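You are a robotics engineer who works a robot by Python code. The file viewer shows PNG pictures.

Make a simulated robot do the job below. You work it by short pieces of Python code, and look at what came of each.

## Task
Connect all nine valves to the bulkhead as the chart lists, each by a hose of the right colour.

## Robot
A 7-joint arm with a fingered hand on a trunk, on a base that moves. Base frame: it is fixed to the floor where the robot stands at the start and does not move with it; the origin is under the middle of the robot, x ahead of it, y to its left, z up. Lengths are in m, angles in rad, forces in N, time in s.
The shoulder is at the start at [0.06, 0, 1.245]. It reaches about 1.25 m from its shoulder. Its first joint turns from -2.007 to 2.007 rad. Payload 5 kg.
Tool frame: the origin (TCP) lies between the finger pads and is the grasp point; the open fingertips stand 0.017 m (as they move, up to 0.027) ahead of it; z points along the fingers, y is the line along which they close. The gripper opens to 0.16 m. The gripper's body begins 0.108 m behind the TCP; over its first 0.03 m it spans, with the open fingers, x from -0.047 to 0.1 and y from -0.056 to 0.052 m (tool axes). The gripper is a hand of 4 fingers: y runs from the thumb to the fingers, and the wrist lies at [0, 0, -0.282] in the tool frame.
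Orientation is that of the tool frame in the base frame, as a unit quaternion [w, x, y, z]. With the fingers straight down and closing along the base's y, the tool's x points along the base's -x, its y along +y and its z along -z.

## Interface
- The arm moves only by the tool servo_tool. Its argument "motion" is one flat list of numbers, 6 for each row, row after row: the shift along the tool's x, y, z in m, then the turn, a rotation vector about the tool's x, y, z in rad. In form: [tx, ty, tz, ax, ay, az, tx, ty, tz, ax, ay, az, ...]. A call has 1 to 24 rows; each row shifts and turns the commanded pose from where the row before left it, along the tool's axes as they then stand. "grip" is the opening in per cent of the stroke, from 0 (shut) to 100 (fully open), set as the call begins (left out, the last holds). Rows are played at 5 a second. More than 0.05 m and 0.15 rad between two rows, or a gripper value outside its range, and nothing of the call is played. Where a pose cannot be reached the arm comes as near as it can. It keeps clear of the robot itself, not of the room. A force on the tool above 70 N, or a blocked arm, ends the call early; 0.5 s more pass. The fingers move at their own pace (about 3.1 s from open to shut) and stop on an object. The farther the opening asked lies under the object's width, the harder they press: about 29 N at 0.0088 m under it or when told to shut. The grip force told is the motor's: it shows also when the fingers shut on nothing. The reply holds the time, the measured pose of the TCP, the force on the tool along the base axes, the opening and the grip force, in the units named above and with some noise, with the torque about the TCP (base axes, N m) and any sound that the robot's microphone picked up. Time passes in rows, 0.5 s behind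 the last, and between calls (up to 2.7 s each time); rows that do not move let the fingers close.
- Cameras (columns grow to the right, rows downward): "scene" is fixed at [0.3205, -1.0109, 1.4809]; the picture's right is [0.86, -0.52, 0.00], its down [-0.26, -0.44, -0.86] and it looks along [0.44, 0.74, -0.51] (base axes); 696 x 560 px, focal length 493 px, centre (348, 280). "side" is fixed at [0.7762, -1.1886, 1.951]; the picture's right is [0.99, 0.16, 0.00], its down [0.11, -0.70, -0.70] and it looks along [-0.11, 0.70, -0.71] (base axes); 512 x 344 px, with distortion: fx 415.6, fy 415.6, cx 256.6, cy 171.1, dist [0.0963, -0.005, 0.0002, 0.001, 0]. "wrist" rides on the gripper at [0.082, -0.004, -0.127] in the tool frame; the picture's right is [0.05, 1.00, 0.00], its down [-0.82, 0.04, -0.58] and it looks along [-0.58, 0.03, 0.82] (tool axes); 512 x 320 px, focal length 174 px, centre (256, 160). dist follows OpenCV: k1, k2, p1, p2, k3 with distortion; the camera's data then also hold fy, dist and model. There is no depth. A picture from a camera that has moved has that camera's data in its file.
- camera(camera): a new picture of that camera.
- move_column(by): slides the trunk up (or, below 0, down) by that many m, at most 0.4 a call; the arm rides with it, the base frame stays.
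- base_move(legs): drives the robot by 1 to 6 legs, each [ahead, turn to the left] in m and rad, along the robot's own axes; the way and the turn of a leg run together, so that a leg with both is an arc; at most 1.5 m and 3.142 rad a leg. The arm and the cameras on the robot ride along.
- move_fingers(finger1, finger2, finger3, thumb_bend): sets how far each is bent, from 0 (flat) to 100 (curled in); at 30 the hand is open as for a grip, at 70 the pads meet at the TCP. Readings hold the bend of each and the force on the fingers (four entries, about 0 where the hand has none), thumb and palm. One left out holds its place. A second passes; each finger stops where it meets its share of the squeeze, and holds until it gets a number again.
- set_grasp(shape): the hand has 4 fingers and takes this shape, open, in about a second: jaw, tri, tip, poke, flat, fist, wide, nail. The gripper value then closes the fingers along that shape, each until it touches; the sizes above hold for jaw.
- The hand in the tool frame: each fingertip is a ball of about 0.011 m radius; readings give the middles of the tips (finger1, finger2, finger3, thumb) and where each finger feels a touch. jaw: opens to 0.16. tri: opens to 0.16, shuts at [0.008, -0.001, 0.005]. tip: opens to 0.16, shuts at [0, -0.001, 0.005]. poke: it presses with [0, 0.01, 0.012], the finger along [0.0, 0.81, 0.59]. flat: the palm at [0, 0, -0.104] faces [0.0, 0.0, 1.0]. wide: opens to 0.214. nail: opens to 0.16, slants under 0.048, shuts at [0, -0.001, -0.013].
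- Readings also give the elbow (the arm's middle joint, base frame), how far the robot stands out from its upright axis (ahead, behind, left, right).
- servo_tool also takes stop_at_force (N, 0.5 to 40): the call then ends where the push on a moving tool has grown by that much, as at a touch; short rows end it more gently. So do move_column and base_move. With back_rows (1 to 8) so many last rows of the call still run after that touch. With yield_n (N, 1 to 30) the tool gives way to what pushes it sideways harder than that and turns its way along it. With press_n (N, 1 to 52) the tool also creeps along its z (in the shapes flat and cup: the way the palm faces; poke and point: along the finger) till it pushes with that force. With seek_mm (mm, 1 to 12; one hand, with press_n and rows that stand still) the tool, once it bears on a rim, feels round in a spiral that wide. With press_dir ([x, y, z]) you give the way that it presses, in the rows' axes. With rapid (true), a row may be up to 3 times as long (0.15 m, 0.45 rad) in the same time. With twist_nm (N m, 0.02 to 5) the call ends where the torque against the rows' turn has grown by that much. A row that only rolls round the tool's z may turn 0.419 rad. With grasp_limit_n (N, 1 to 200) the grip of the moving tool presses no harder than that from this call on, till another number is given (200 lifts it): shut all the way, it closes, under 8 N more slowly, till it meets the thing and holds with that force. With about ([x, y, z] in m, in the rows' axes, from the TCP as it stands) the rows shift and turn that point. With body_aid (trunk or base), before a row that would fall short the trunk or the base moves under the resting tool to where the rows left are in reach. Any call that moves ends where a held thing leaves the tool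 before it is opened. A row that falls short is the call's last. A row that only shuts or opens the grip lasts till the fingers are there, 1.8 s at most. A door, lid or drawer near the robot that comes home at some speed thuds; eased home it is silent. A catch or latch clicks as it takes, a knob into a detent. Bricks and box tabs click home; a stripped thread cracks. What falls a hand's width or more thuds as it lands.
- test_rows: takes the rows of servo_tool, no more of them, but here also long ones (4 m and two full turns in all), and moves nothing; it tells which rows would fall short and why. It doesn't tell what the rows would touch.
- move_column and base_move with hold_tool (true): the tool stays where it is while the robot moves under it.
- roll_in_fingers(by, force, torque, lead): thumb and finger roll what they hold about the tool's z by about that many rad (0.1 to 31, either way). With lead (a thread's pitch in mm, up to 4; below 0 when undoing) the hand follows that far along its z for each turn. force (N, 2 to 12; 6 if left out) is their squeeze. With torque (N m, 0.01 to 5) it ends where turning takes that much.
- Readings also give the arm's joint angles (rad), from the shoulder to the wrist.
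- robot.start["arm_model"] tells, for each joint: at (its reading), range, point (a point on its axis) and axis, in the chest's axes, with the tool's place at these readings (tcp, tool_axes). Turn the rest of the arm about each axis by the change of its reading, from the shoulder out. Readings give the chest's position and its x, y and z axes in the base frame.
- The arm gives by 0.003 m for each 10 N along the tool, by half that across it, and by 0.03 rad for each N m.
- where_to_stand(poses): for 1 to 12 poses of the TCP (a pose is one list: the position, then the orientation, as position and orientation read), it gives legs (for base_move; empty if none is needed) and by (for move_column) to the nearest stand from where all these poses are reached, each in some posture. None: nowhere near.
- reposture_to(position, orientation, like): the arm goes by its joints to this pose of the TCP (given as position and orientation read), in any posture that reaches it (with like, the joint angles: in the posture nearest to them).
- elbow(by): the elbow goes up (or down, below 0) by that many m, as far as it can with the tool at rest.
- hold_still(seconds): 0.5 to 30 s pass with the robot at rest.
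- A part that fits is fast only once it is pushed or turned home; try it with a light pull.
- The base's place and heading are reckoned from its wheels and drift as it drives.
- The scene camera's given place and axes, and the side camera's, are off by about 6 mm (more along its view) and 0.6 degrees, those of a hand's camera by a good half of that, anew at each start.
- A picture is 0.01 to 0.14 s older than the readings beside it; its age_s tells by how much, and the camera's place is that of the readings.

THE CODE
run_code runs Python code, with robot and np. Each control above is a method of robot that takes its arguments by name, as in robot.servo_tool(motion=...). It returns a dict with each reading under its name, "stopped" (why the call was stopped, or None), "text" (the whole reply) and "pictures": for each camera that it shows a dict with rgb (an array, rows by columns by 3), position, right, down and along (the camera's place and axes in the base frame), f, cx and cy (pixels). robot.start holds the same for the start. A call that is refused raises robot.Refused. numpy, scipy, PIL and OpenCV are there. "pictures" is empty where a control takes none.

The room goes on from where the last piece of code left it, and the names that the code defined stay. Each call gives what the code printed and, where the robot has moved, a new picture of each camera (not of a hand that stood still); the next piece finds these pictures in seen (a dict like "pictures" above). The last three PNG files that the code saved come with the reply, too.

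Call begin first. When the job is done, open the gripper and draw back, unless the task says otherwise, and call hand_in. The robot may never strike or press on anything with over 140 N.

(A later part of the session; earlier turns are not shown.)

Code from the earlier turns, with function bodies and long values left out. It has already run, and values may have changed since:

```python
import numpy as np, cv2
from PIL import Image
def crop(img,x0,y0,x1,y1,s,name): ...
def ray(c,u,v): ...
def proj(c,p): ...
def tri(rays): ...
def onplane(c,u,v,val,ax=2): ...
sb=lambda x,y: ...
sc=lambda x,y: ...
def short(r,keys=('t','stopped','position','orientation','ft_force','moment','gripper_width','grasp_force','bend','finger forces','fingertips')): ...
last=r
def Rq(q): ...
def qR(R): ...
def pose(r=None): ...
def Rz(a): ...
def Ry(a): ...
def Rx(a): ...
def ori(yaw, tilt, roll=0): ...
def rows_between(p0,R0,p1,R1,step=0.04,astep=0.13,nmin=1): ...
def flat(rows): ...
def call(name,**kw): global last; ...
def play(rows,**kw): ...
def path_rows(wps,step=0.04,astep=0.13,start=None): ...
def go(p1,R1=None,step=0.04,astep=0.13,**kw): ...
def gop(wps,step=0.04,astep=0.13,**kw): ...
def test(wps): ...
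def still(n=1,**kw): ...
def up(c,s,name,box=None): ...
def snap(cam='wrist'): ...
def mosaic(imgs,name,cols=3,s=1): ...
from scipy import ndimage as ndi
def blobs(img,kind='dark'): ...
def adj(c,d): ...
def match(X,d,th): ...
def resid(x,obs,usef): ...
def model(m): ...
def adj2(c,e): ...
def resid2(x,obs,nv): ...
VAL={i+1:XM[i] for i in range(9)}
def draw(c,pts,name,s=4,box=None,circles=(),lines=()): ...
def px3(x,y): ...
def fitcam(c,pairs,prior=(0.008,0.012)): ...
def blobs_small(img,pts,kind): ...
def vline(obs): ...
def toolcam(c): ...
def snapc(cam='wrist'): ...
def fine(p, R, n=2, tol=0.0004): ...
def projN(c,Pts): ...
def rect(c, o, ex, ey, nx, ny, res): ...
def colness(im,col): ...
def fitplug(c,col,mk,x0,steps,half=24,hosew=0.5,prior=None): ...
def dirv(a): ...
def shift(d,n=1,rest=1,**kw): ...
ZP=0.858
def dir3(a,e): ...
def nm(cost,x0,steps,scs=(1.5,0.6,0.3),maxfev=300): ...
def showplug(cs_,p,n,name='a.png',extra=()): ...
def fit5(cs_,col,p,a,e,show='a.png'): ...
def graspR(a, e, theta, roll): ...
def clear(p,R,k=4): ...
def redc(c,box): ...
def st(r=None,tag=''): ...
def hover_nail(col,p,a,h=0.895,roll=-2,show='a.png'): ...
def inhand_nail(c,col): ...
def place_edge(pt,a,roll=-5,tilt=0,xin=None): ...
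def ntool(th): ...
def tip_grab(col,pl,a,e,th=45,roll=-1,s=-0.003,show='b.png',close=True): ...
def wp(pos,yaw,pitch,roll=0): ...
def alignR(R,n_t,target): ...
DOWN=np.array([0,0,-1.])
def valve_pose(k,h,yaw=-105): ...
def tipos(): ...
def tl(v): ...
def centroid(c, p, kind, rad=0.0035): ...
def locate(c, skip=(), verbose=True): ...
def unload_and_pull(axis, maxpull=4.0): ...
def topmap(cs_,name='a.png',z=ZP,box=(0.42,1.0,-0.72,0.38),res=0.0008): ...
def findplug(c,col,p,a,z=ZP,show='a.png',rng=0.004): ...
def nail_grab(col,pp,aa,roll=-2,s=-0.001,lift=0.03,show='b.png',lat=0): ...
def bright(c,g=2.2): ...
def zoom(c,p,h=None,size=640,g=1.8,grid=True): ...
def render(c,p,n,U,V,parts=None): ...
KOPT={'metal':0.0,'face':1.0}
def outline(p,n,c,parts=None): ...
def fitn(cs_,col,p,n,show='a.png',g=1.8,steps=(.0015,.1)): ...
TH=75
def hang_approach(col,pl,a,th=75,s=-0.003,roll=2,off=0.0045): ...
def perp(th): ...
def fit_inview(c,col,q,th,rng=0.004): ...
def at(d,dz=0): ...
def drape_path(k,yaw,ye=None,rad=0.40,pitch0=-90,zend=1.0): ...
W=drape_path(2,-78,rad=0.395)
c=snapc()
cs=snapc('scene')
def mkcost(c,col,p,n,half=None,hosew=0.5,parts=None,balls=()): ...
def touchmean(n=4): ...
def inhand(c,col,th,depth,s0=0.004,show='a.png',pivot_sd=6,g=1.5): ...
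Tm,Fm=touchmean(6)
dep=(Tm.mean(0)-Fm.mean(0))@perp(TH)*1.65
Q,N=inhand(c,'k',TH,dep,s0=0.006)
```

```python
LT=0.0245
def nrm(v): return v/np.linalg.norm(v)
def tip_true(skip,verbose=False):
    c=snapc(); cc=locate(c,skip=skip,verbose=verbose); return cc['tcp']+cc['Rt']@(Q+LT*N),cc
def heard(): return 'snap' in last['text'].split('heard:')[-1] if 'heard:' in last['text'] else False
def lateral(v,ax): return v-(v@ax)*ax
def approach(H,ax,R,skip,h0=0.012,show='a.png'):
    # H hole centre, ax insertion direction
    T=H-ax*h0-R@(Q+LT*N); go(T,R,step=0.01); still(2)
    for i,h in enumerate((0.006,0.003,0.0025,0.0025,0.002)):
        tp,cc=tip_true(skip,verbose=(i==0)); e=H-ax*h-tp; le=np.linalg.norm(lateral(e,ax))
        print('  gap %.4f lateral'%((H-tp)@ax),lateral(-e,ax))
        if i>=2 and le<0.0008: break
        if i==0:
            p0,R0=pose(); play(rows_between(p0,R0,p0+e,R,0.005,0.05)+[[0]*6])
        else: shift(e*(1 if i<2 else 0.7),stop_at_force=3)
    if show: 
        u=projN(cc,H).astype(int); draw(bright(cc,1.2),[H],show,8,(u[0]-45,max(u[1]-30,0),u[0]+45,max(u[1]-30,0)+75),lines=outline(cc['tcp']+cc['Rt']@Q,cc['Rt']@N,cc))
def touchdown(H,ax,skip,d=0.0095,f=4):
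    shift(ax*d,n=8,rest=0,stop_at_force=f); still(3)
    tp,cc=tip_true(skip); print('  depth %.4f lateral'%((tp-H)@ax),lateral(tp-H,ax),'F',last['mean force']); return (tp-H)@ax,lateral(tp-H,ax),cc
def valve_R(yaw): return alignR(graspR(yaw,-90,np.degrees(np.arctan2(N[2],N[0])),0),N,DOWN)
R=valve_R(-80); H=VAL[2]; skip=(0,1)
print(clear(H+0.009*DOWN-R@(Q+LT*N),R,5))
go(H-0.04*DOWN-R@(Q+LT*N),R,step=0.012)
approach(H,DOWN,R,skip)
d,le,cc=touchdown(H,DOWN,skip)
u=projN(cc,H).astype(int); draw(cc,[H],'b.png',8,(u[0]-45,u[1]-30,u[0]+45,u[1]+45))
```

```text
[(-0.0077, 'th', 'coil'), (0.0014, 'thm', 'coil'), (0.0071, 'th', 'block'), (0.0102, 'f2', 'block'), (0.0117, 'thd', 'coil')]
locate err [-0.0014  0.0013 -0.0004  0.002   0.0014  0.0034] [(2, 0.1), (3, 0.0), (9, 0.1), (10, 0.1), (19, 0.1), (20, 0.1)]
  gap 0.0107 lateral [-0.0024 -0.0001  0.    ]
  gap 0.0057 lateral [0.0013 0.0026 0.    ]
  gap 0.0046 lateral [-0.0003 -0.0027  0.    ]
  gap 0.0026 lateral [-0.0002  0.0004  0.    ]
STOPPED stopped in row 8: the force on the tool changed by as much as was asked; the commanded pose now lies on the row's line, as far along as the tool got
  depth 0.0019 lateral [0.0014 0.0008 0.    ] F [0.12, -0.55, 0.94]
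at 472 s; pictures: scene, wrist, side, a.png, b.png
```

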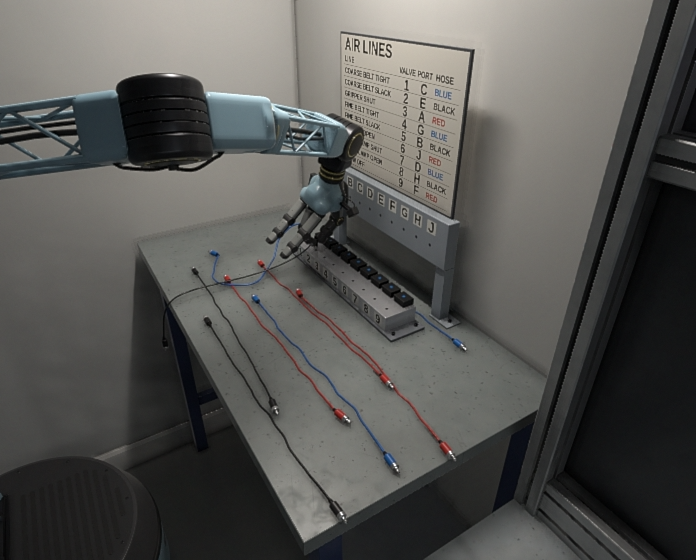

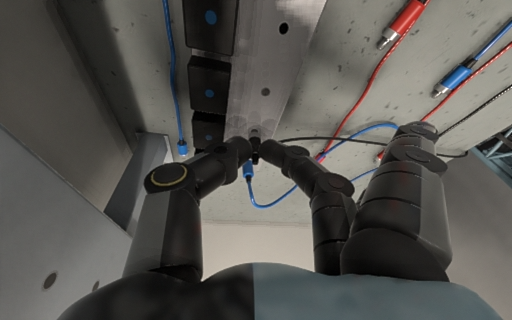

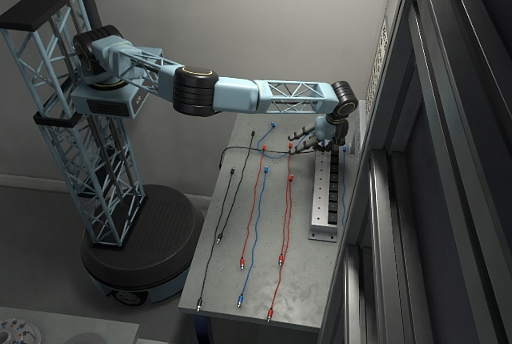

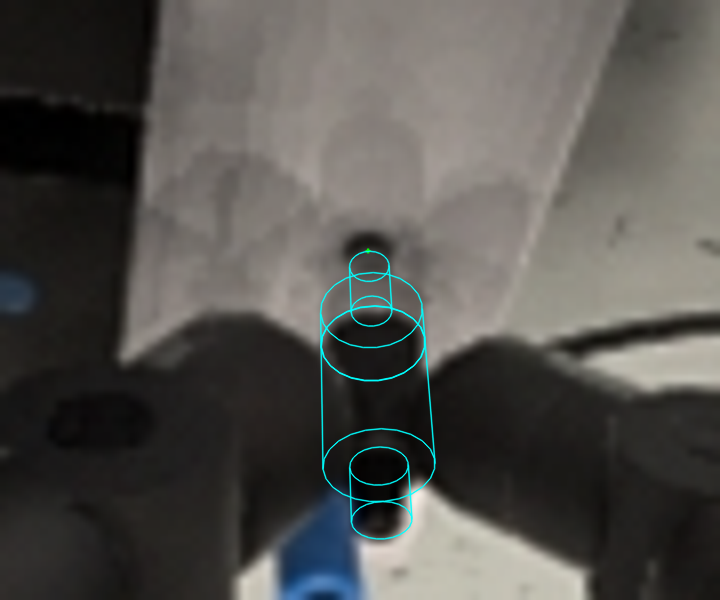

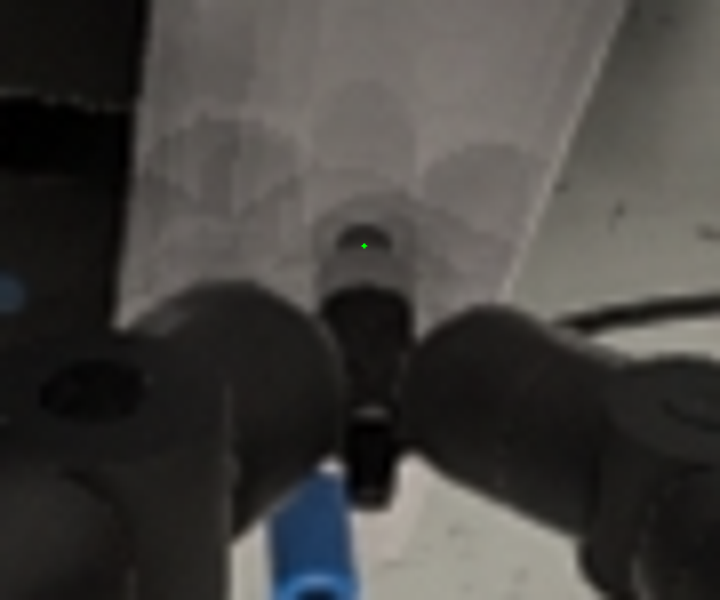

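```python
def sink(H,ax,skip,f=6,n=5,goal=0.0042):
    for i in range(n):
        still(4,press_n=f,press_dir=tl(ax)); still(2)
        F=np.array(last['mean force']); tp,cc=tip_true(skip); d=(tp-H)@ax; le=lateral(tp-H,ax)
        print('  depth %.4f lat'%d,le,'F',F,'ff',last['finger forces'][1],heard())
        if d>goal: return d,le,cc
        shift(np.clip(lateral(F,ax)*0.0003-0.4*le,-0.001,0.001),rest=0)
    return d,le,cc
d,le,cc=sink(H,DOWN,skip,f=5,n=3)
u=projN(cc,H).astype(int); draw(cc,[H],'b.png',8,(u[0]-45,u[1]-30,u[0]+45,u[1]+45),lines=outline(cc['tcp']+cc['Rt']@Q,cc['Rt']@N,cc))
```

```text
depth 0.0022 lat [0.0015 0.0009 0.    ] F [ 0.23 -0.19  4.42] ff 11.1 False
  depth 0.0015 lat [0.001  0.0003 0.    ] F [0.58 0.35 4.24] ff 10.7 False
  depth 0.0025 lat [0.0005 0.0003 0.    ] F [0.32 0.17 4.32] ff 10.8 False
at 479 s; pictures: scene, wrist, side, b.png
```

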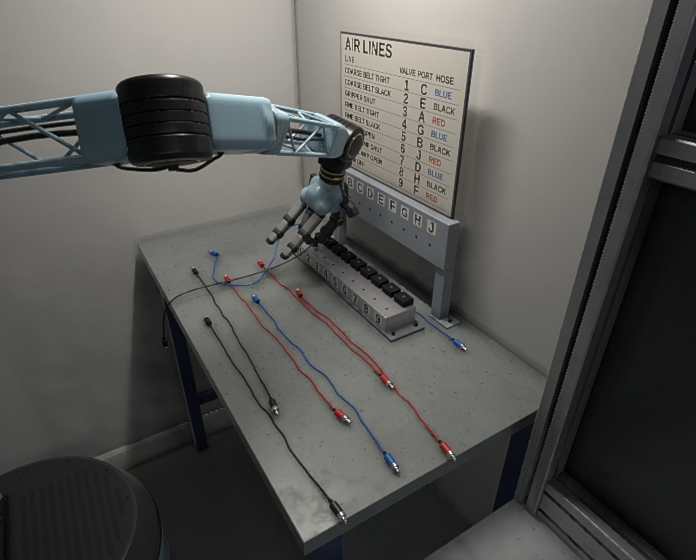

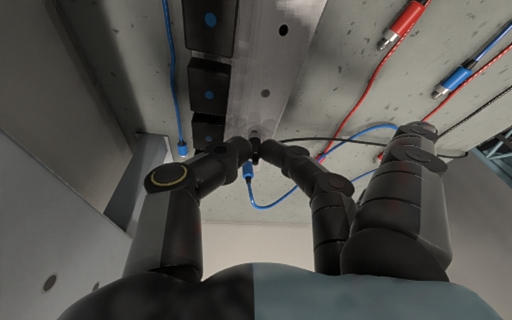

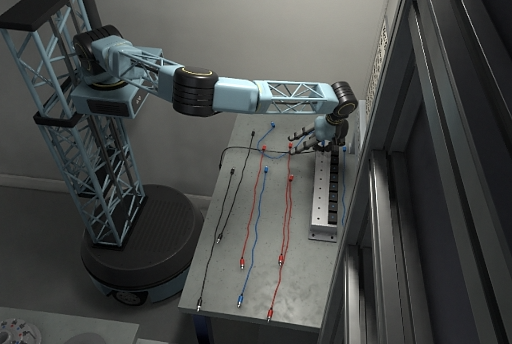

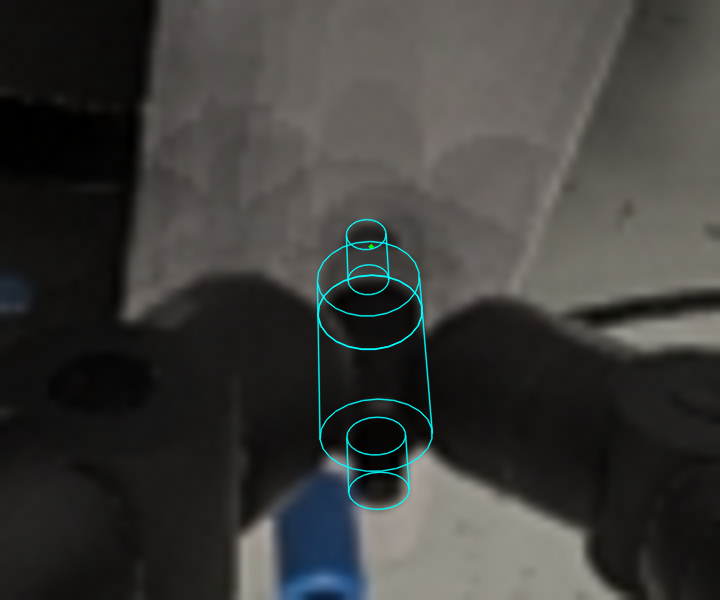

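```python
c=snapc(); cs=snapc('scene'); cd=snapc('side')
ims=[zoom(cc,H+[0,0,0.006],h=20,size=520,g=1.9),zoom(cs,H+[0,0,0.01],h=16,size=520,g=1.9)]
for dv in ([0,0.002,0],[0,-0.004,0],[0,0.002,0]):
    shift(dv,n=3,rest=3,press_n=3,press_dir=tl(DOWN)); F=last['mean force']; tp,cc=tip_true(skip); print(tp-H,F,last['moment'])
    ims.append(zoom(cc,H+[0,0,0.006],h=20,size=520,g=1.9))
mosaic(ims,'a.png')
```

```text
[-0.0017  0.0024 -0.0042] [0.38, -0.09, 2.66] [0.04, -0.01, 0.0]
[-0.0001 -0.0021 -0.0034] [0.34, 0.54, 2.46] [0.06, -0.03, -0.02]
[-0.0018  0.0002 -0.0044] [0.5, -0.05, 3.57] [0.04, 0.0, -0.01]
at 483 s; pictures: scene, wrist, side, a.png
```

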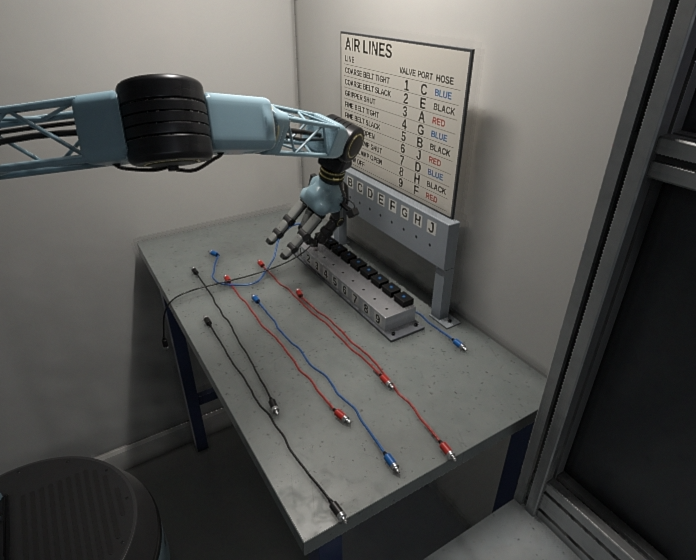

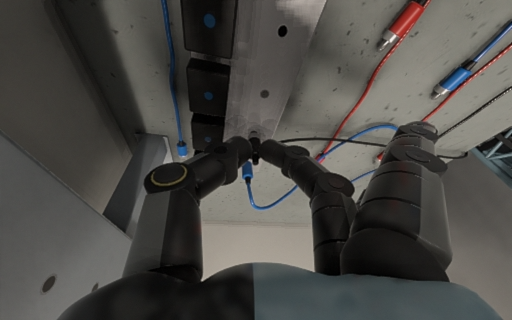

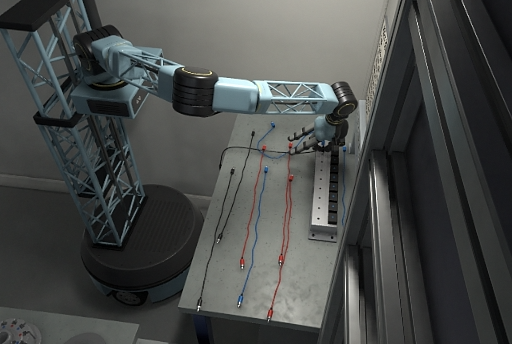

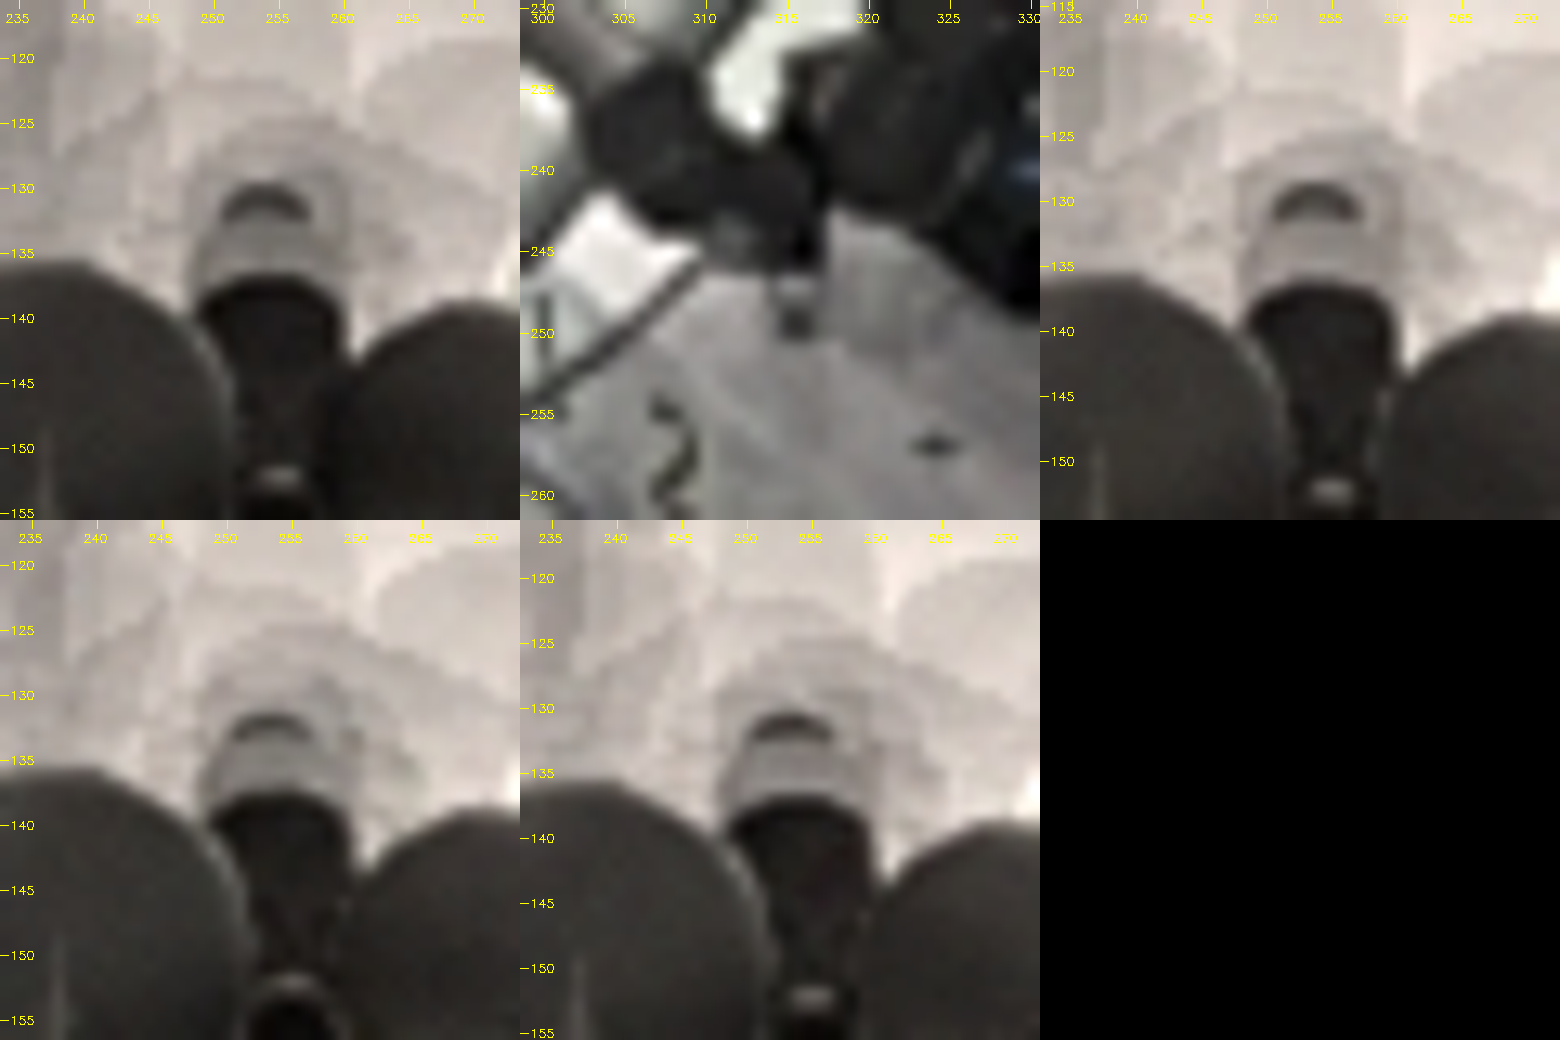

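```python
def push(H,ax,skip,fs=(12,17,22),maxgo=0.008):
    p_s=pose()[0]
    for f in fs:
        still(5,press_n=f,press_dir=tl(ax)); hd=heard(); gone=(pose()[0]-p_s)@ax
        print('  push',f,'gone %.4f'%gone,last['ft_force'],'ff',last['finger forces'][1],last['finger forces'][4],'SNAP' if hd else '',last['stopped'] or '')
        if hd or gone>maxgo or last['stopped']: return hd
    return False
ok=push(H,DOWN,skip)
tp,cc=tip_true(skip); print(tp-H,last.get('touch')); cs=snapc('scene')
mosaic([zoom(cc,H+[0,0,0.012],h=25,size=520,g=1.9),zoom(cs,H+[0,0,0.01],h=16,size=520,g=1.9)],'a.png',cols=2)
```

```text
push 12 gone 0.0009 [0.9, 0.0, 10.1] ff 12.2 13.4  
  push 17 gone 0.0074 [2.0, -1.3, 14.0] ff 13.3 15.8 SNAP 
[-0.     -0.0019 -0.011 ] [None, [-0.0014, 0.005, 0.0057], None, [-0.0013, -0.0065, 0.0052]]
at 487 s; pictures: scene, wrist, side, a.png
```

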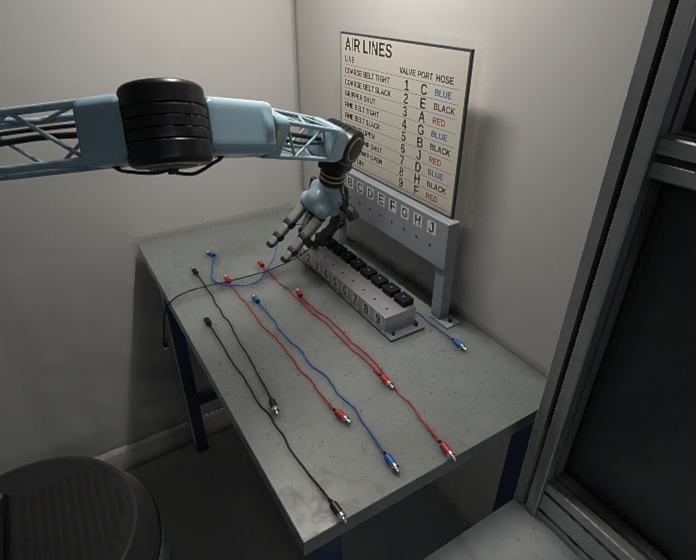

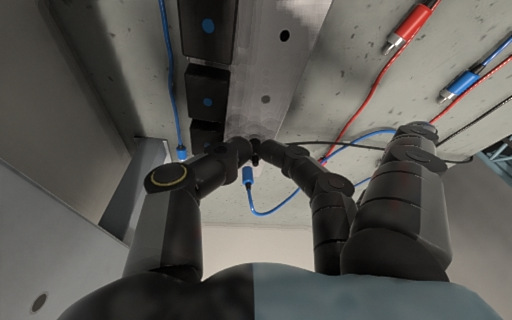

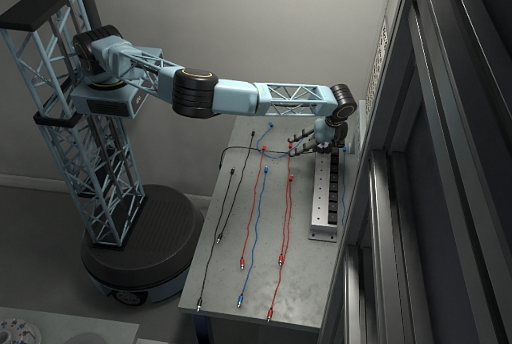

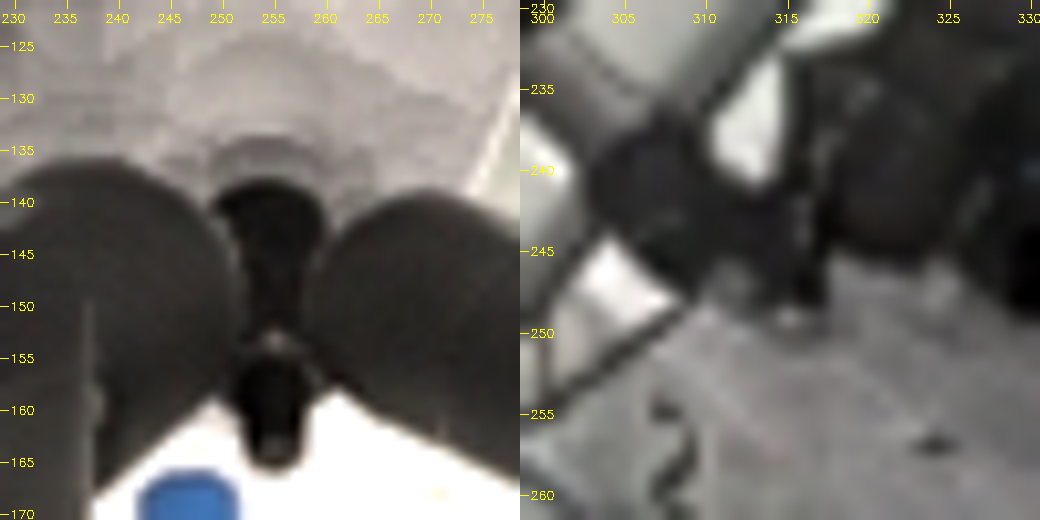

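```python
def pull_test(ax,maxpull=3.5):
    out=[]; still(2); p_s=pose()[0]
    for i in range(10):
        F=-np.array(last['mean force'])@ax
        if F<-maxpull: break
        shift(-ax*np.clip((F+maxpull+1.5)*0.00028,0.0006,0.004),rest=2)
        out.append((round(float(-np.array(last['mean force'])@ax),1),round(float((p_s-pose()[0])@ax),4)))
        if (p_s-pose()[0])@ax>0.007: break
    held=bool(out and out[-1][0]<-maxpull+0.3); print('  pull (push N, back m):',out,'HELD' if held else 'NOT HELD')
    if held: shift(ax*0.001,rest=1)
    return held
def release_valve():
    call('move_fingers',finger2=63,thumb_bend=66.3); still(2); print('  open',last['finger forces'],last['mean force'])
    R0=pose()[1]; back=nrm(-R0[:,2]*[1,1,0]) if abs(R0[2,2])<0.999 else np.array([0,-1,0.])
    shift(back*0.010+[0,0,0.012],n=4,rest=0,stop_at_force=5)
    shift(back*0.05+[-0.01,0,0.06],n=5,rest=0); shift([-0.06,-0.03,0.06],n=4); st()
pull_test(DOWN); release_valve()
go((0.62,-0.45,1.12),ori(-90,20),step=0.035); call('set_grasp',shape='nail'); still(6,grip=15)
cs=snapc('scene'); up(cs,4,'a.png',(140,180,440,400)); topmap([snapc('side')],'b.png')
```

```text
pull (push N, back m): [(6.2, 0.0006), (1.4, 0.0015), (-1.2, 0.0019), (-3.9, 0.0028)] HELD
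  open [0.0, 0.1, 0.0, 0.0, 0.4, 0.1] [-0.49, 0.01, 0.12]
 p [0.7883, -0.0992, 1.054] F [-0.7, 0.4, -0.3] w 0.13 bend [4.0, 63.0, 3.0, 66.0] ff [0.0, 0.0, 0.0, 0.0, 0.1] elb [0.3905, -0.344, 1.3997] J [ 0.89  1.23  1.32  1.44  2.23 -1.35  0.24]
at 509 s; pictures: scene, wrist, side, a.png, b.png
```

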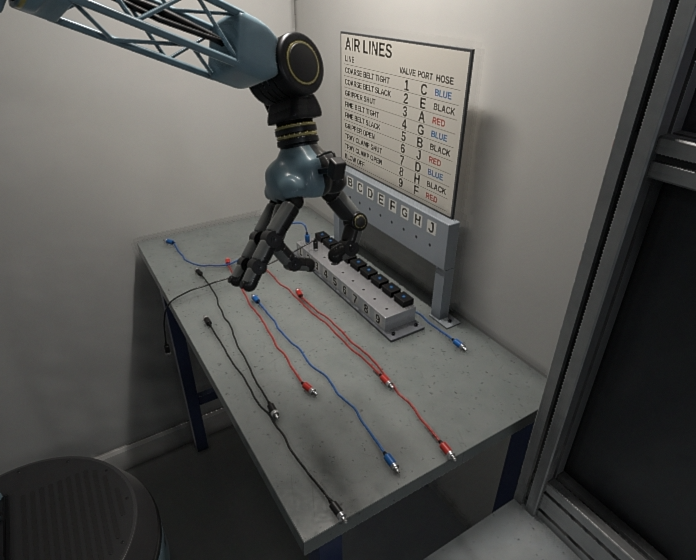

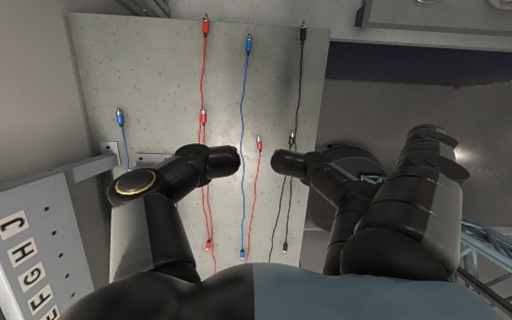

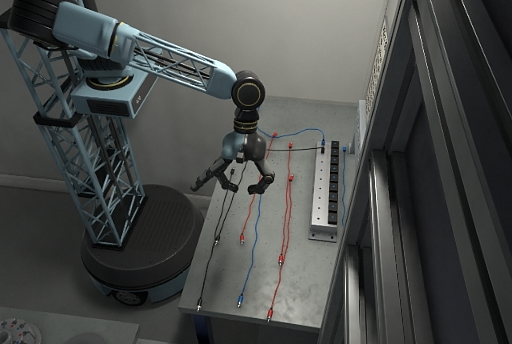

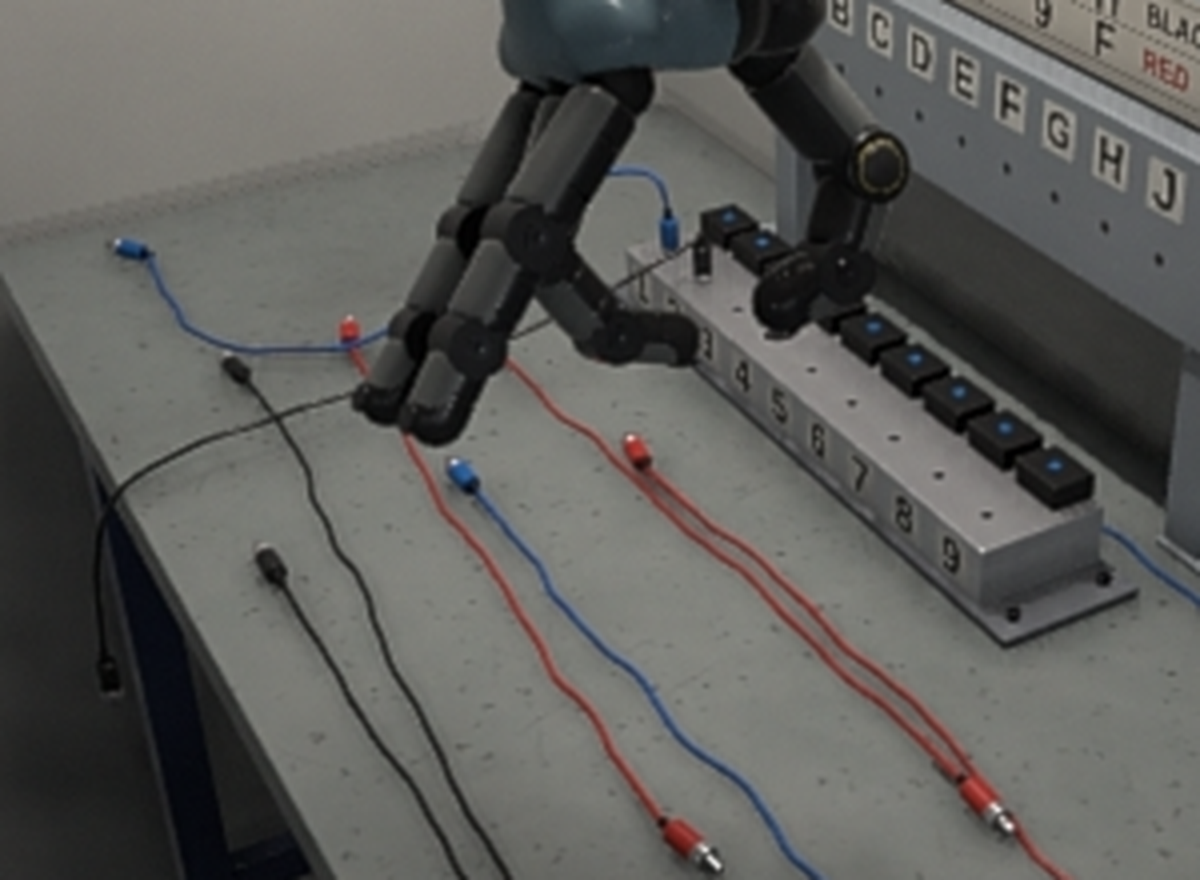

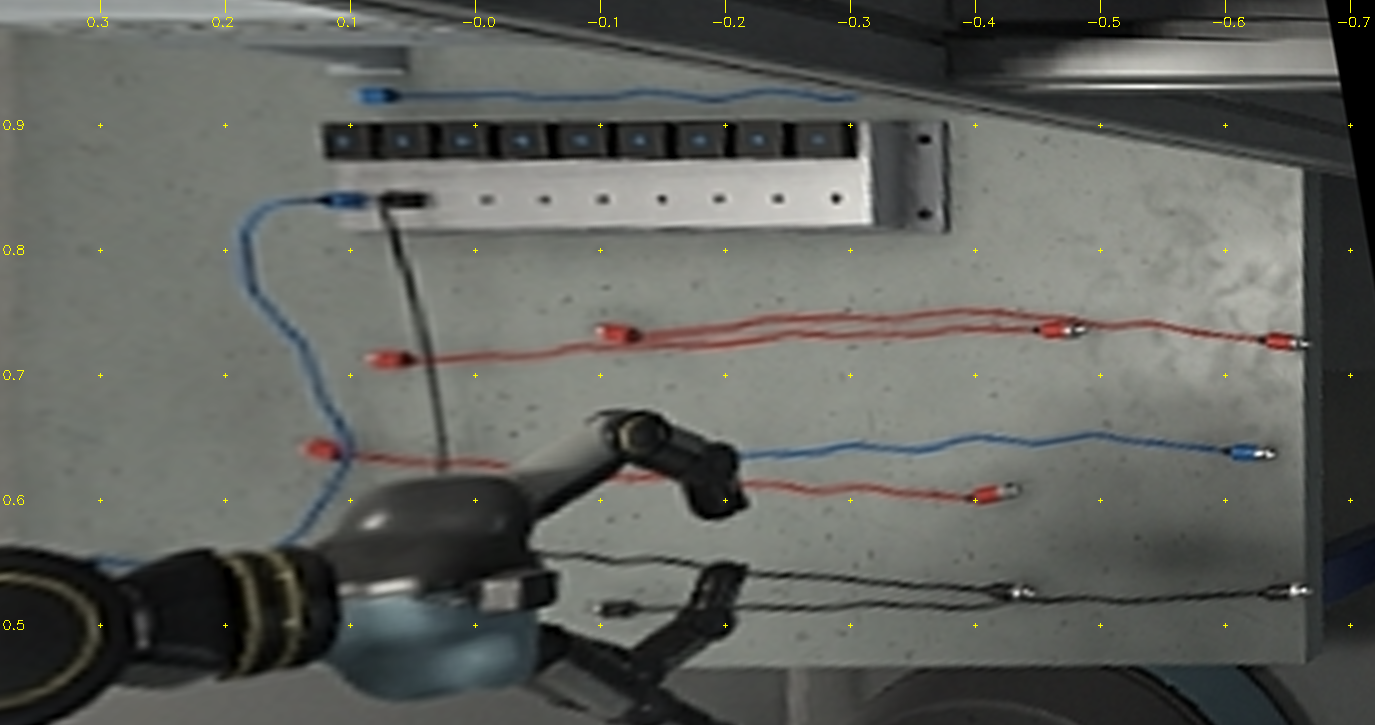

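```python
KOPT.update(metal=0.0,face=1.0,hose=0.5)
pp,aa=hover_nail('r',[0.604,-0.41],-80)
```

```text
plug [ 0.6005 -0.405   0.858 ] -76.10923836162551 175.68877083781553
at 514 s; pictures: scene, wrist, side, a.png
```

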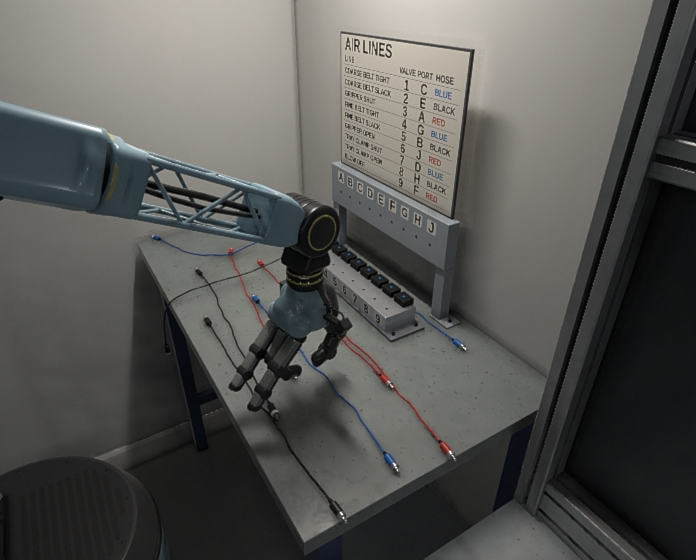

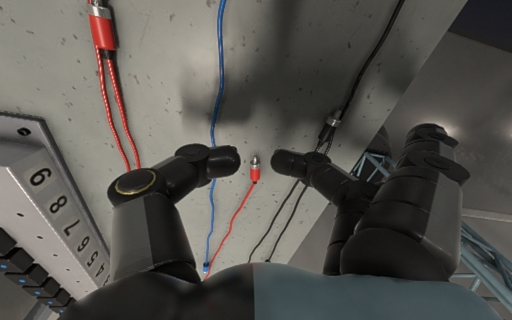

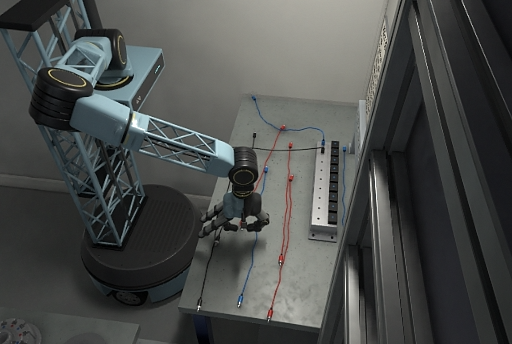

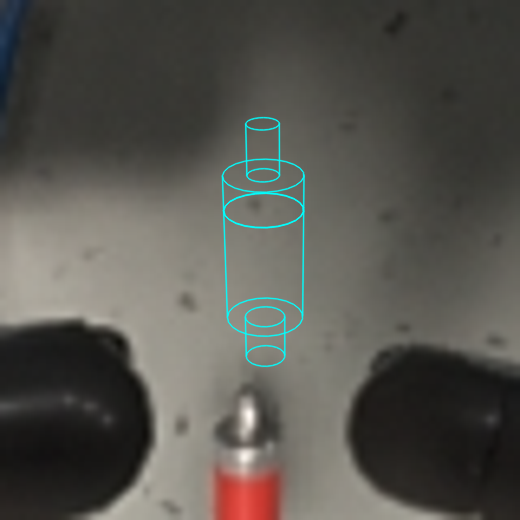

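```python
def coarse(c,col,p,rad=0.08,z=ZP):
    res=0.001; n_=int(2*rad/res); im,Pts=rect(c,[p[0],p[1],z],[1,0,0],[0,1,0],n_,n_,res)
    m=(colness(im,col)>0.55).astype(np.uint8); m=cv2.morphologyEx(m,cv2.MORPH_OPEN,cv2.getStructuringElement(cv2.MORPH_ELLIPSE,(9,9)))
    lab,k=ndi.label(m); cands=[Pts[lab==i+1].mean(0) for i in range(k) if 120<(lab==i+1).sum()<900]
    return min(cands,key=lambda q:np.linalg.norm(q[:2]-np.array(p[:2]))) if cands else np.array([p[0],p[1],z])
p1=coarse(snapc(),'r',[0.60,-0.36]); still(5); p2=coarse(snapc(),'r',p1); print(p1,p2)
pp,aa=hover_nail('r',p2,-80)
still(3); print(findplug(snapc(),'r',pp,aa))
```

```text
[ 0.5912 -0.3507  0.858 ] [ 0.5911 -0.3504  0.858 ]
plug [ 0.591  -0.3541  0.858 ] -82.08368010490952 -163.4081041712251
(array([ 0.5911, -0.3542,  0.858 ]), np.float64(-81.429933094211), np.float64(-165.36815515120028))
at 518 s; pictures: scene, wrist, side, a.png
```

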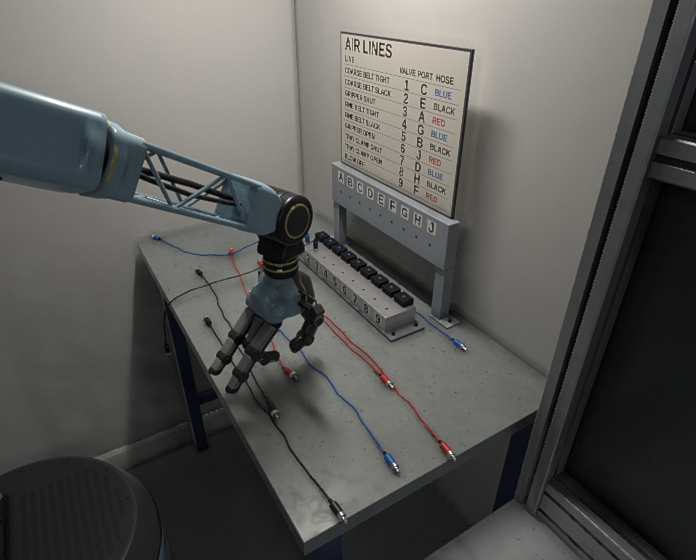

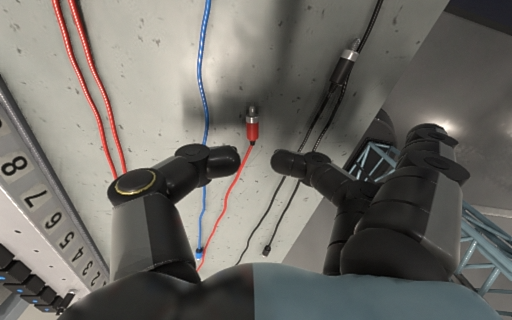

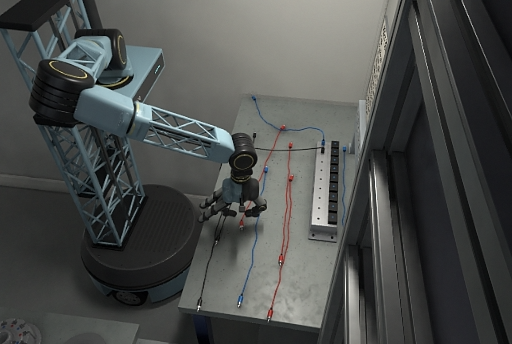

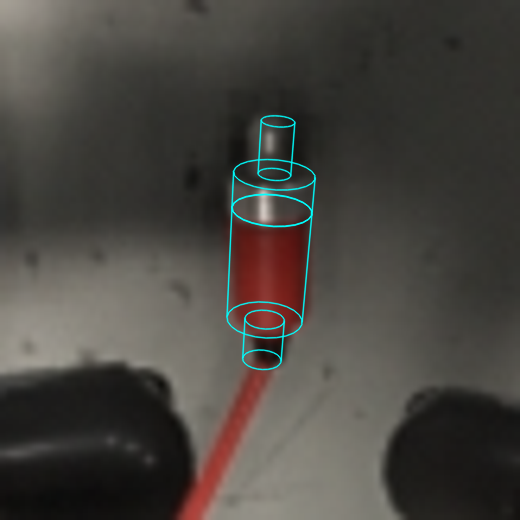

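```python
c=nail_grab('r',pp,-79,show=None)
xin=inhand_nail(c,'r'); print(xin)
assert last['finger forces'][1]>3
gop([((0.59,-0.45,0.885),ori(-85,0,-5)),((0.585,-0.60,0.895),ori(-90,0,-5))],step=0.01); still(2); st()
c=snapc(); topmap([snapc('side')],'b.png'); cs=snapc('scene'); up(cs,4,'a.png',(130,200,430,420))
```

```text
refit [ 0.0003 -0.001   0.    ] down at [-0.0003  0.001  -0.0019] [0.1, 0.9, 2.5]
up p [0.5878, -0.3534, 0.877] F [0.29, -0.08, -0.39] w 0.0051 bend [27.0, 74.0, 17.0, 59.0] ff [0.0, 6.5, 0.0, 0.0, 6.7] elb [0.2109, -0.4552, 1.3901] J [ 1.33  1.24  1.08  1.85  1.81 -1.06  0.18] 
[ 0.0007 -0.0026  5.2928]
 p [0.5856, -0.599, 0.8963] F [0.1, 0.09, 0.19] w 0.0051 bend [28.0, 74.0, 17.0, 59.0] ff [0.1, 6.6, 0.1, 0.0, 6.7] elb [0.1963, -0.4715, 1.3435] J [ 1.37  1.33  1.06  1.3   1.94 -1.25 -0.2 ]
at 536 s; pictures: scene, wrist, side, b.png, a.png
```

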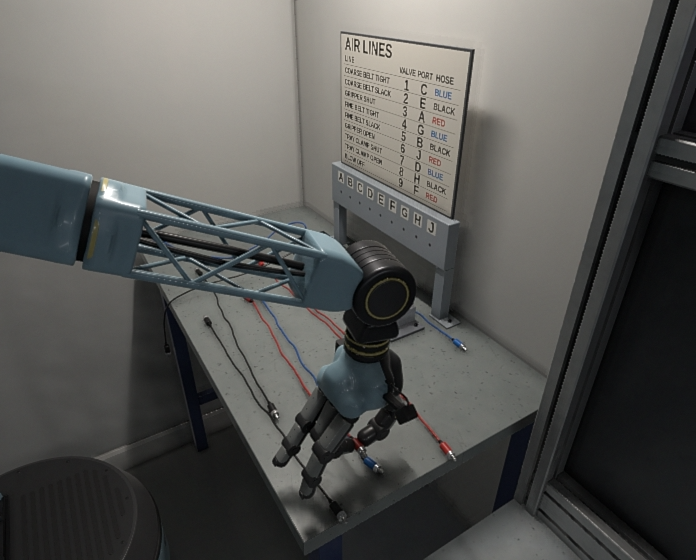

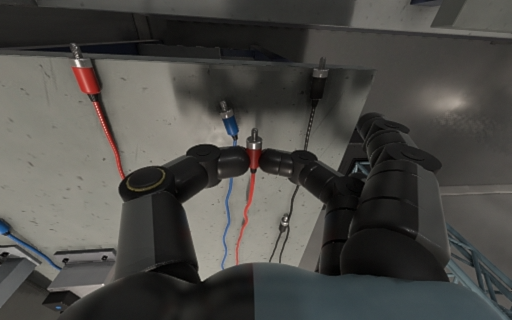

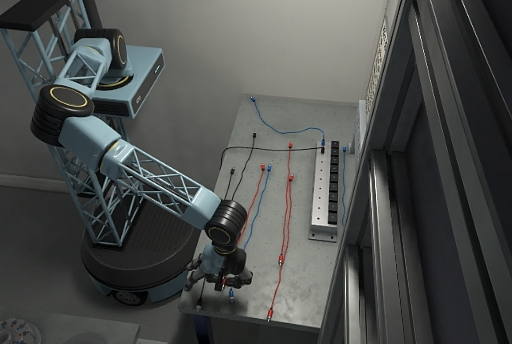

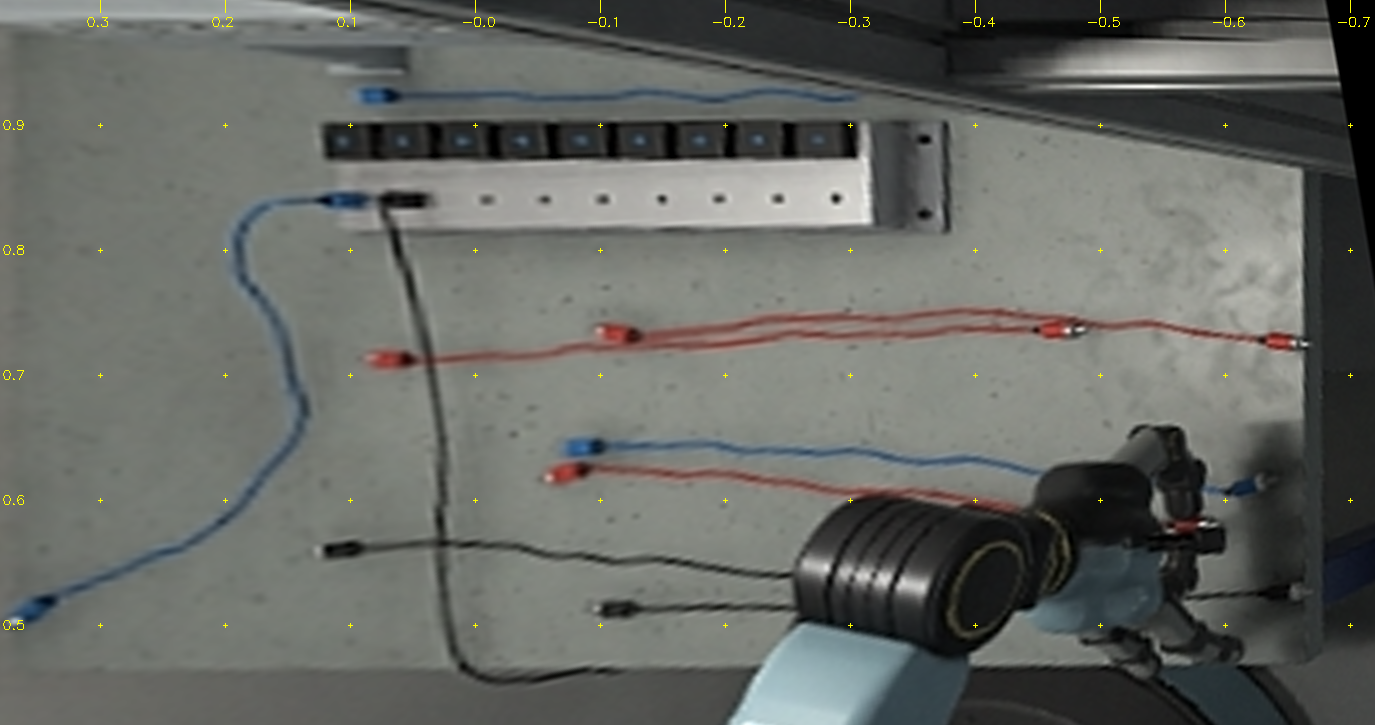

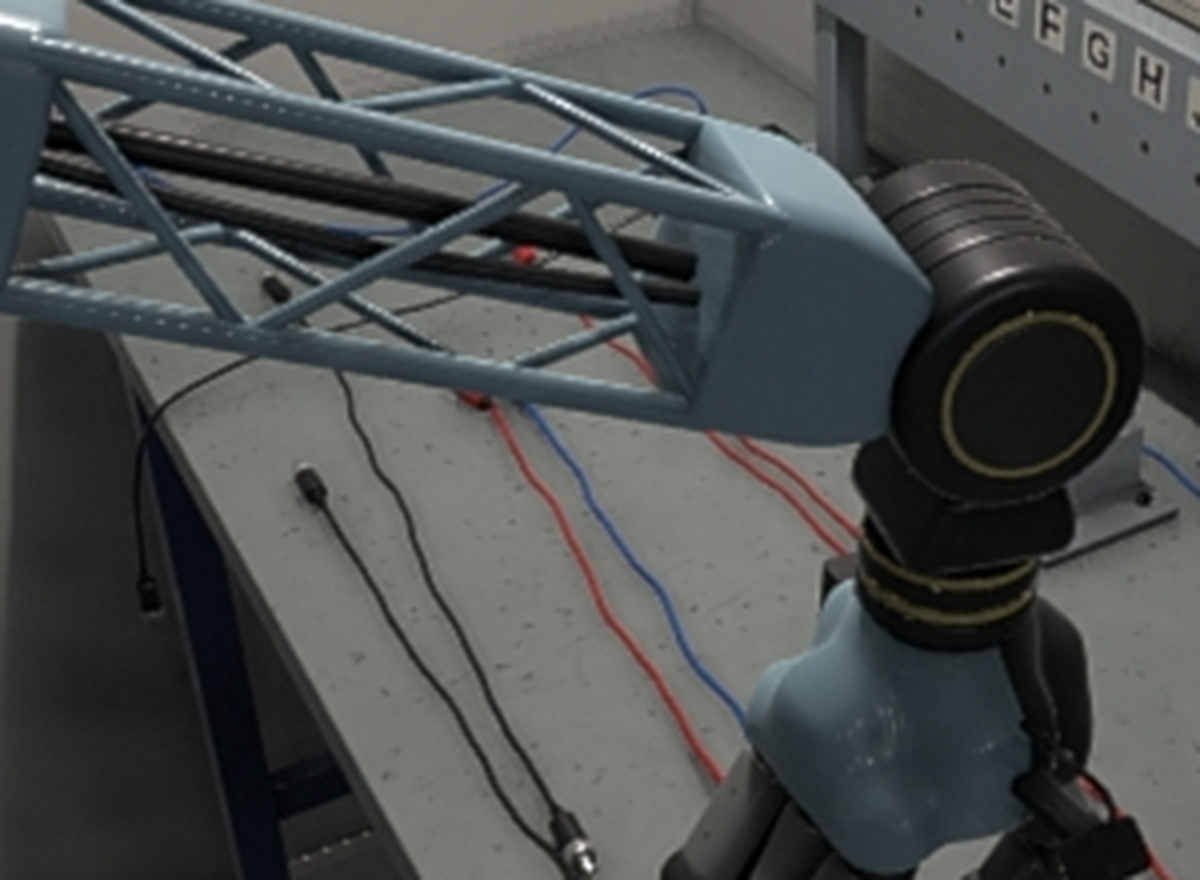

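```python
import inspect
st()
```

```text
 p [0.5856, -0.599, 0.8963] F [0.1, 0.09, 0.19] w 0.0051 bend [28.0, 74.0, 17.0, 59.0] ff [0.1, 6.6, 0.1, 0.0, 6.7] elb [0.1963, -0.4715, 1.3435] J [ 1.37  1.33  1.06  1.3   1.94 -1.25 -0.2 ]
at 536 s; pictures: none, as the robot has not moved
```

```python
cs=snapc('scene'); cd=snapc('side'); cw=snapc()
topmap([cs,cd],'a.png',res=0.0012)
Image.fromarray(cs['rgb']).resize((1392,1120),Image.BICUBIC).save('b.png')
Image.fromarray(cw['rgb']).resize((1024,640),Image.BICUBIC).save('c.png')
```

```text
at 541 s; pictures: a.png, b.png, c.png
```

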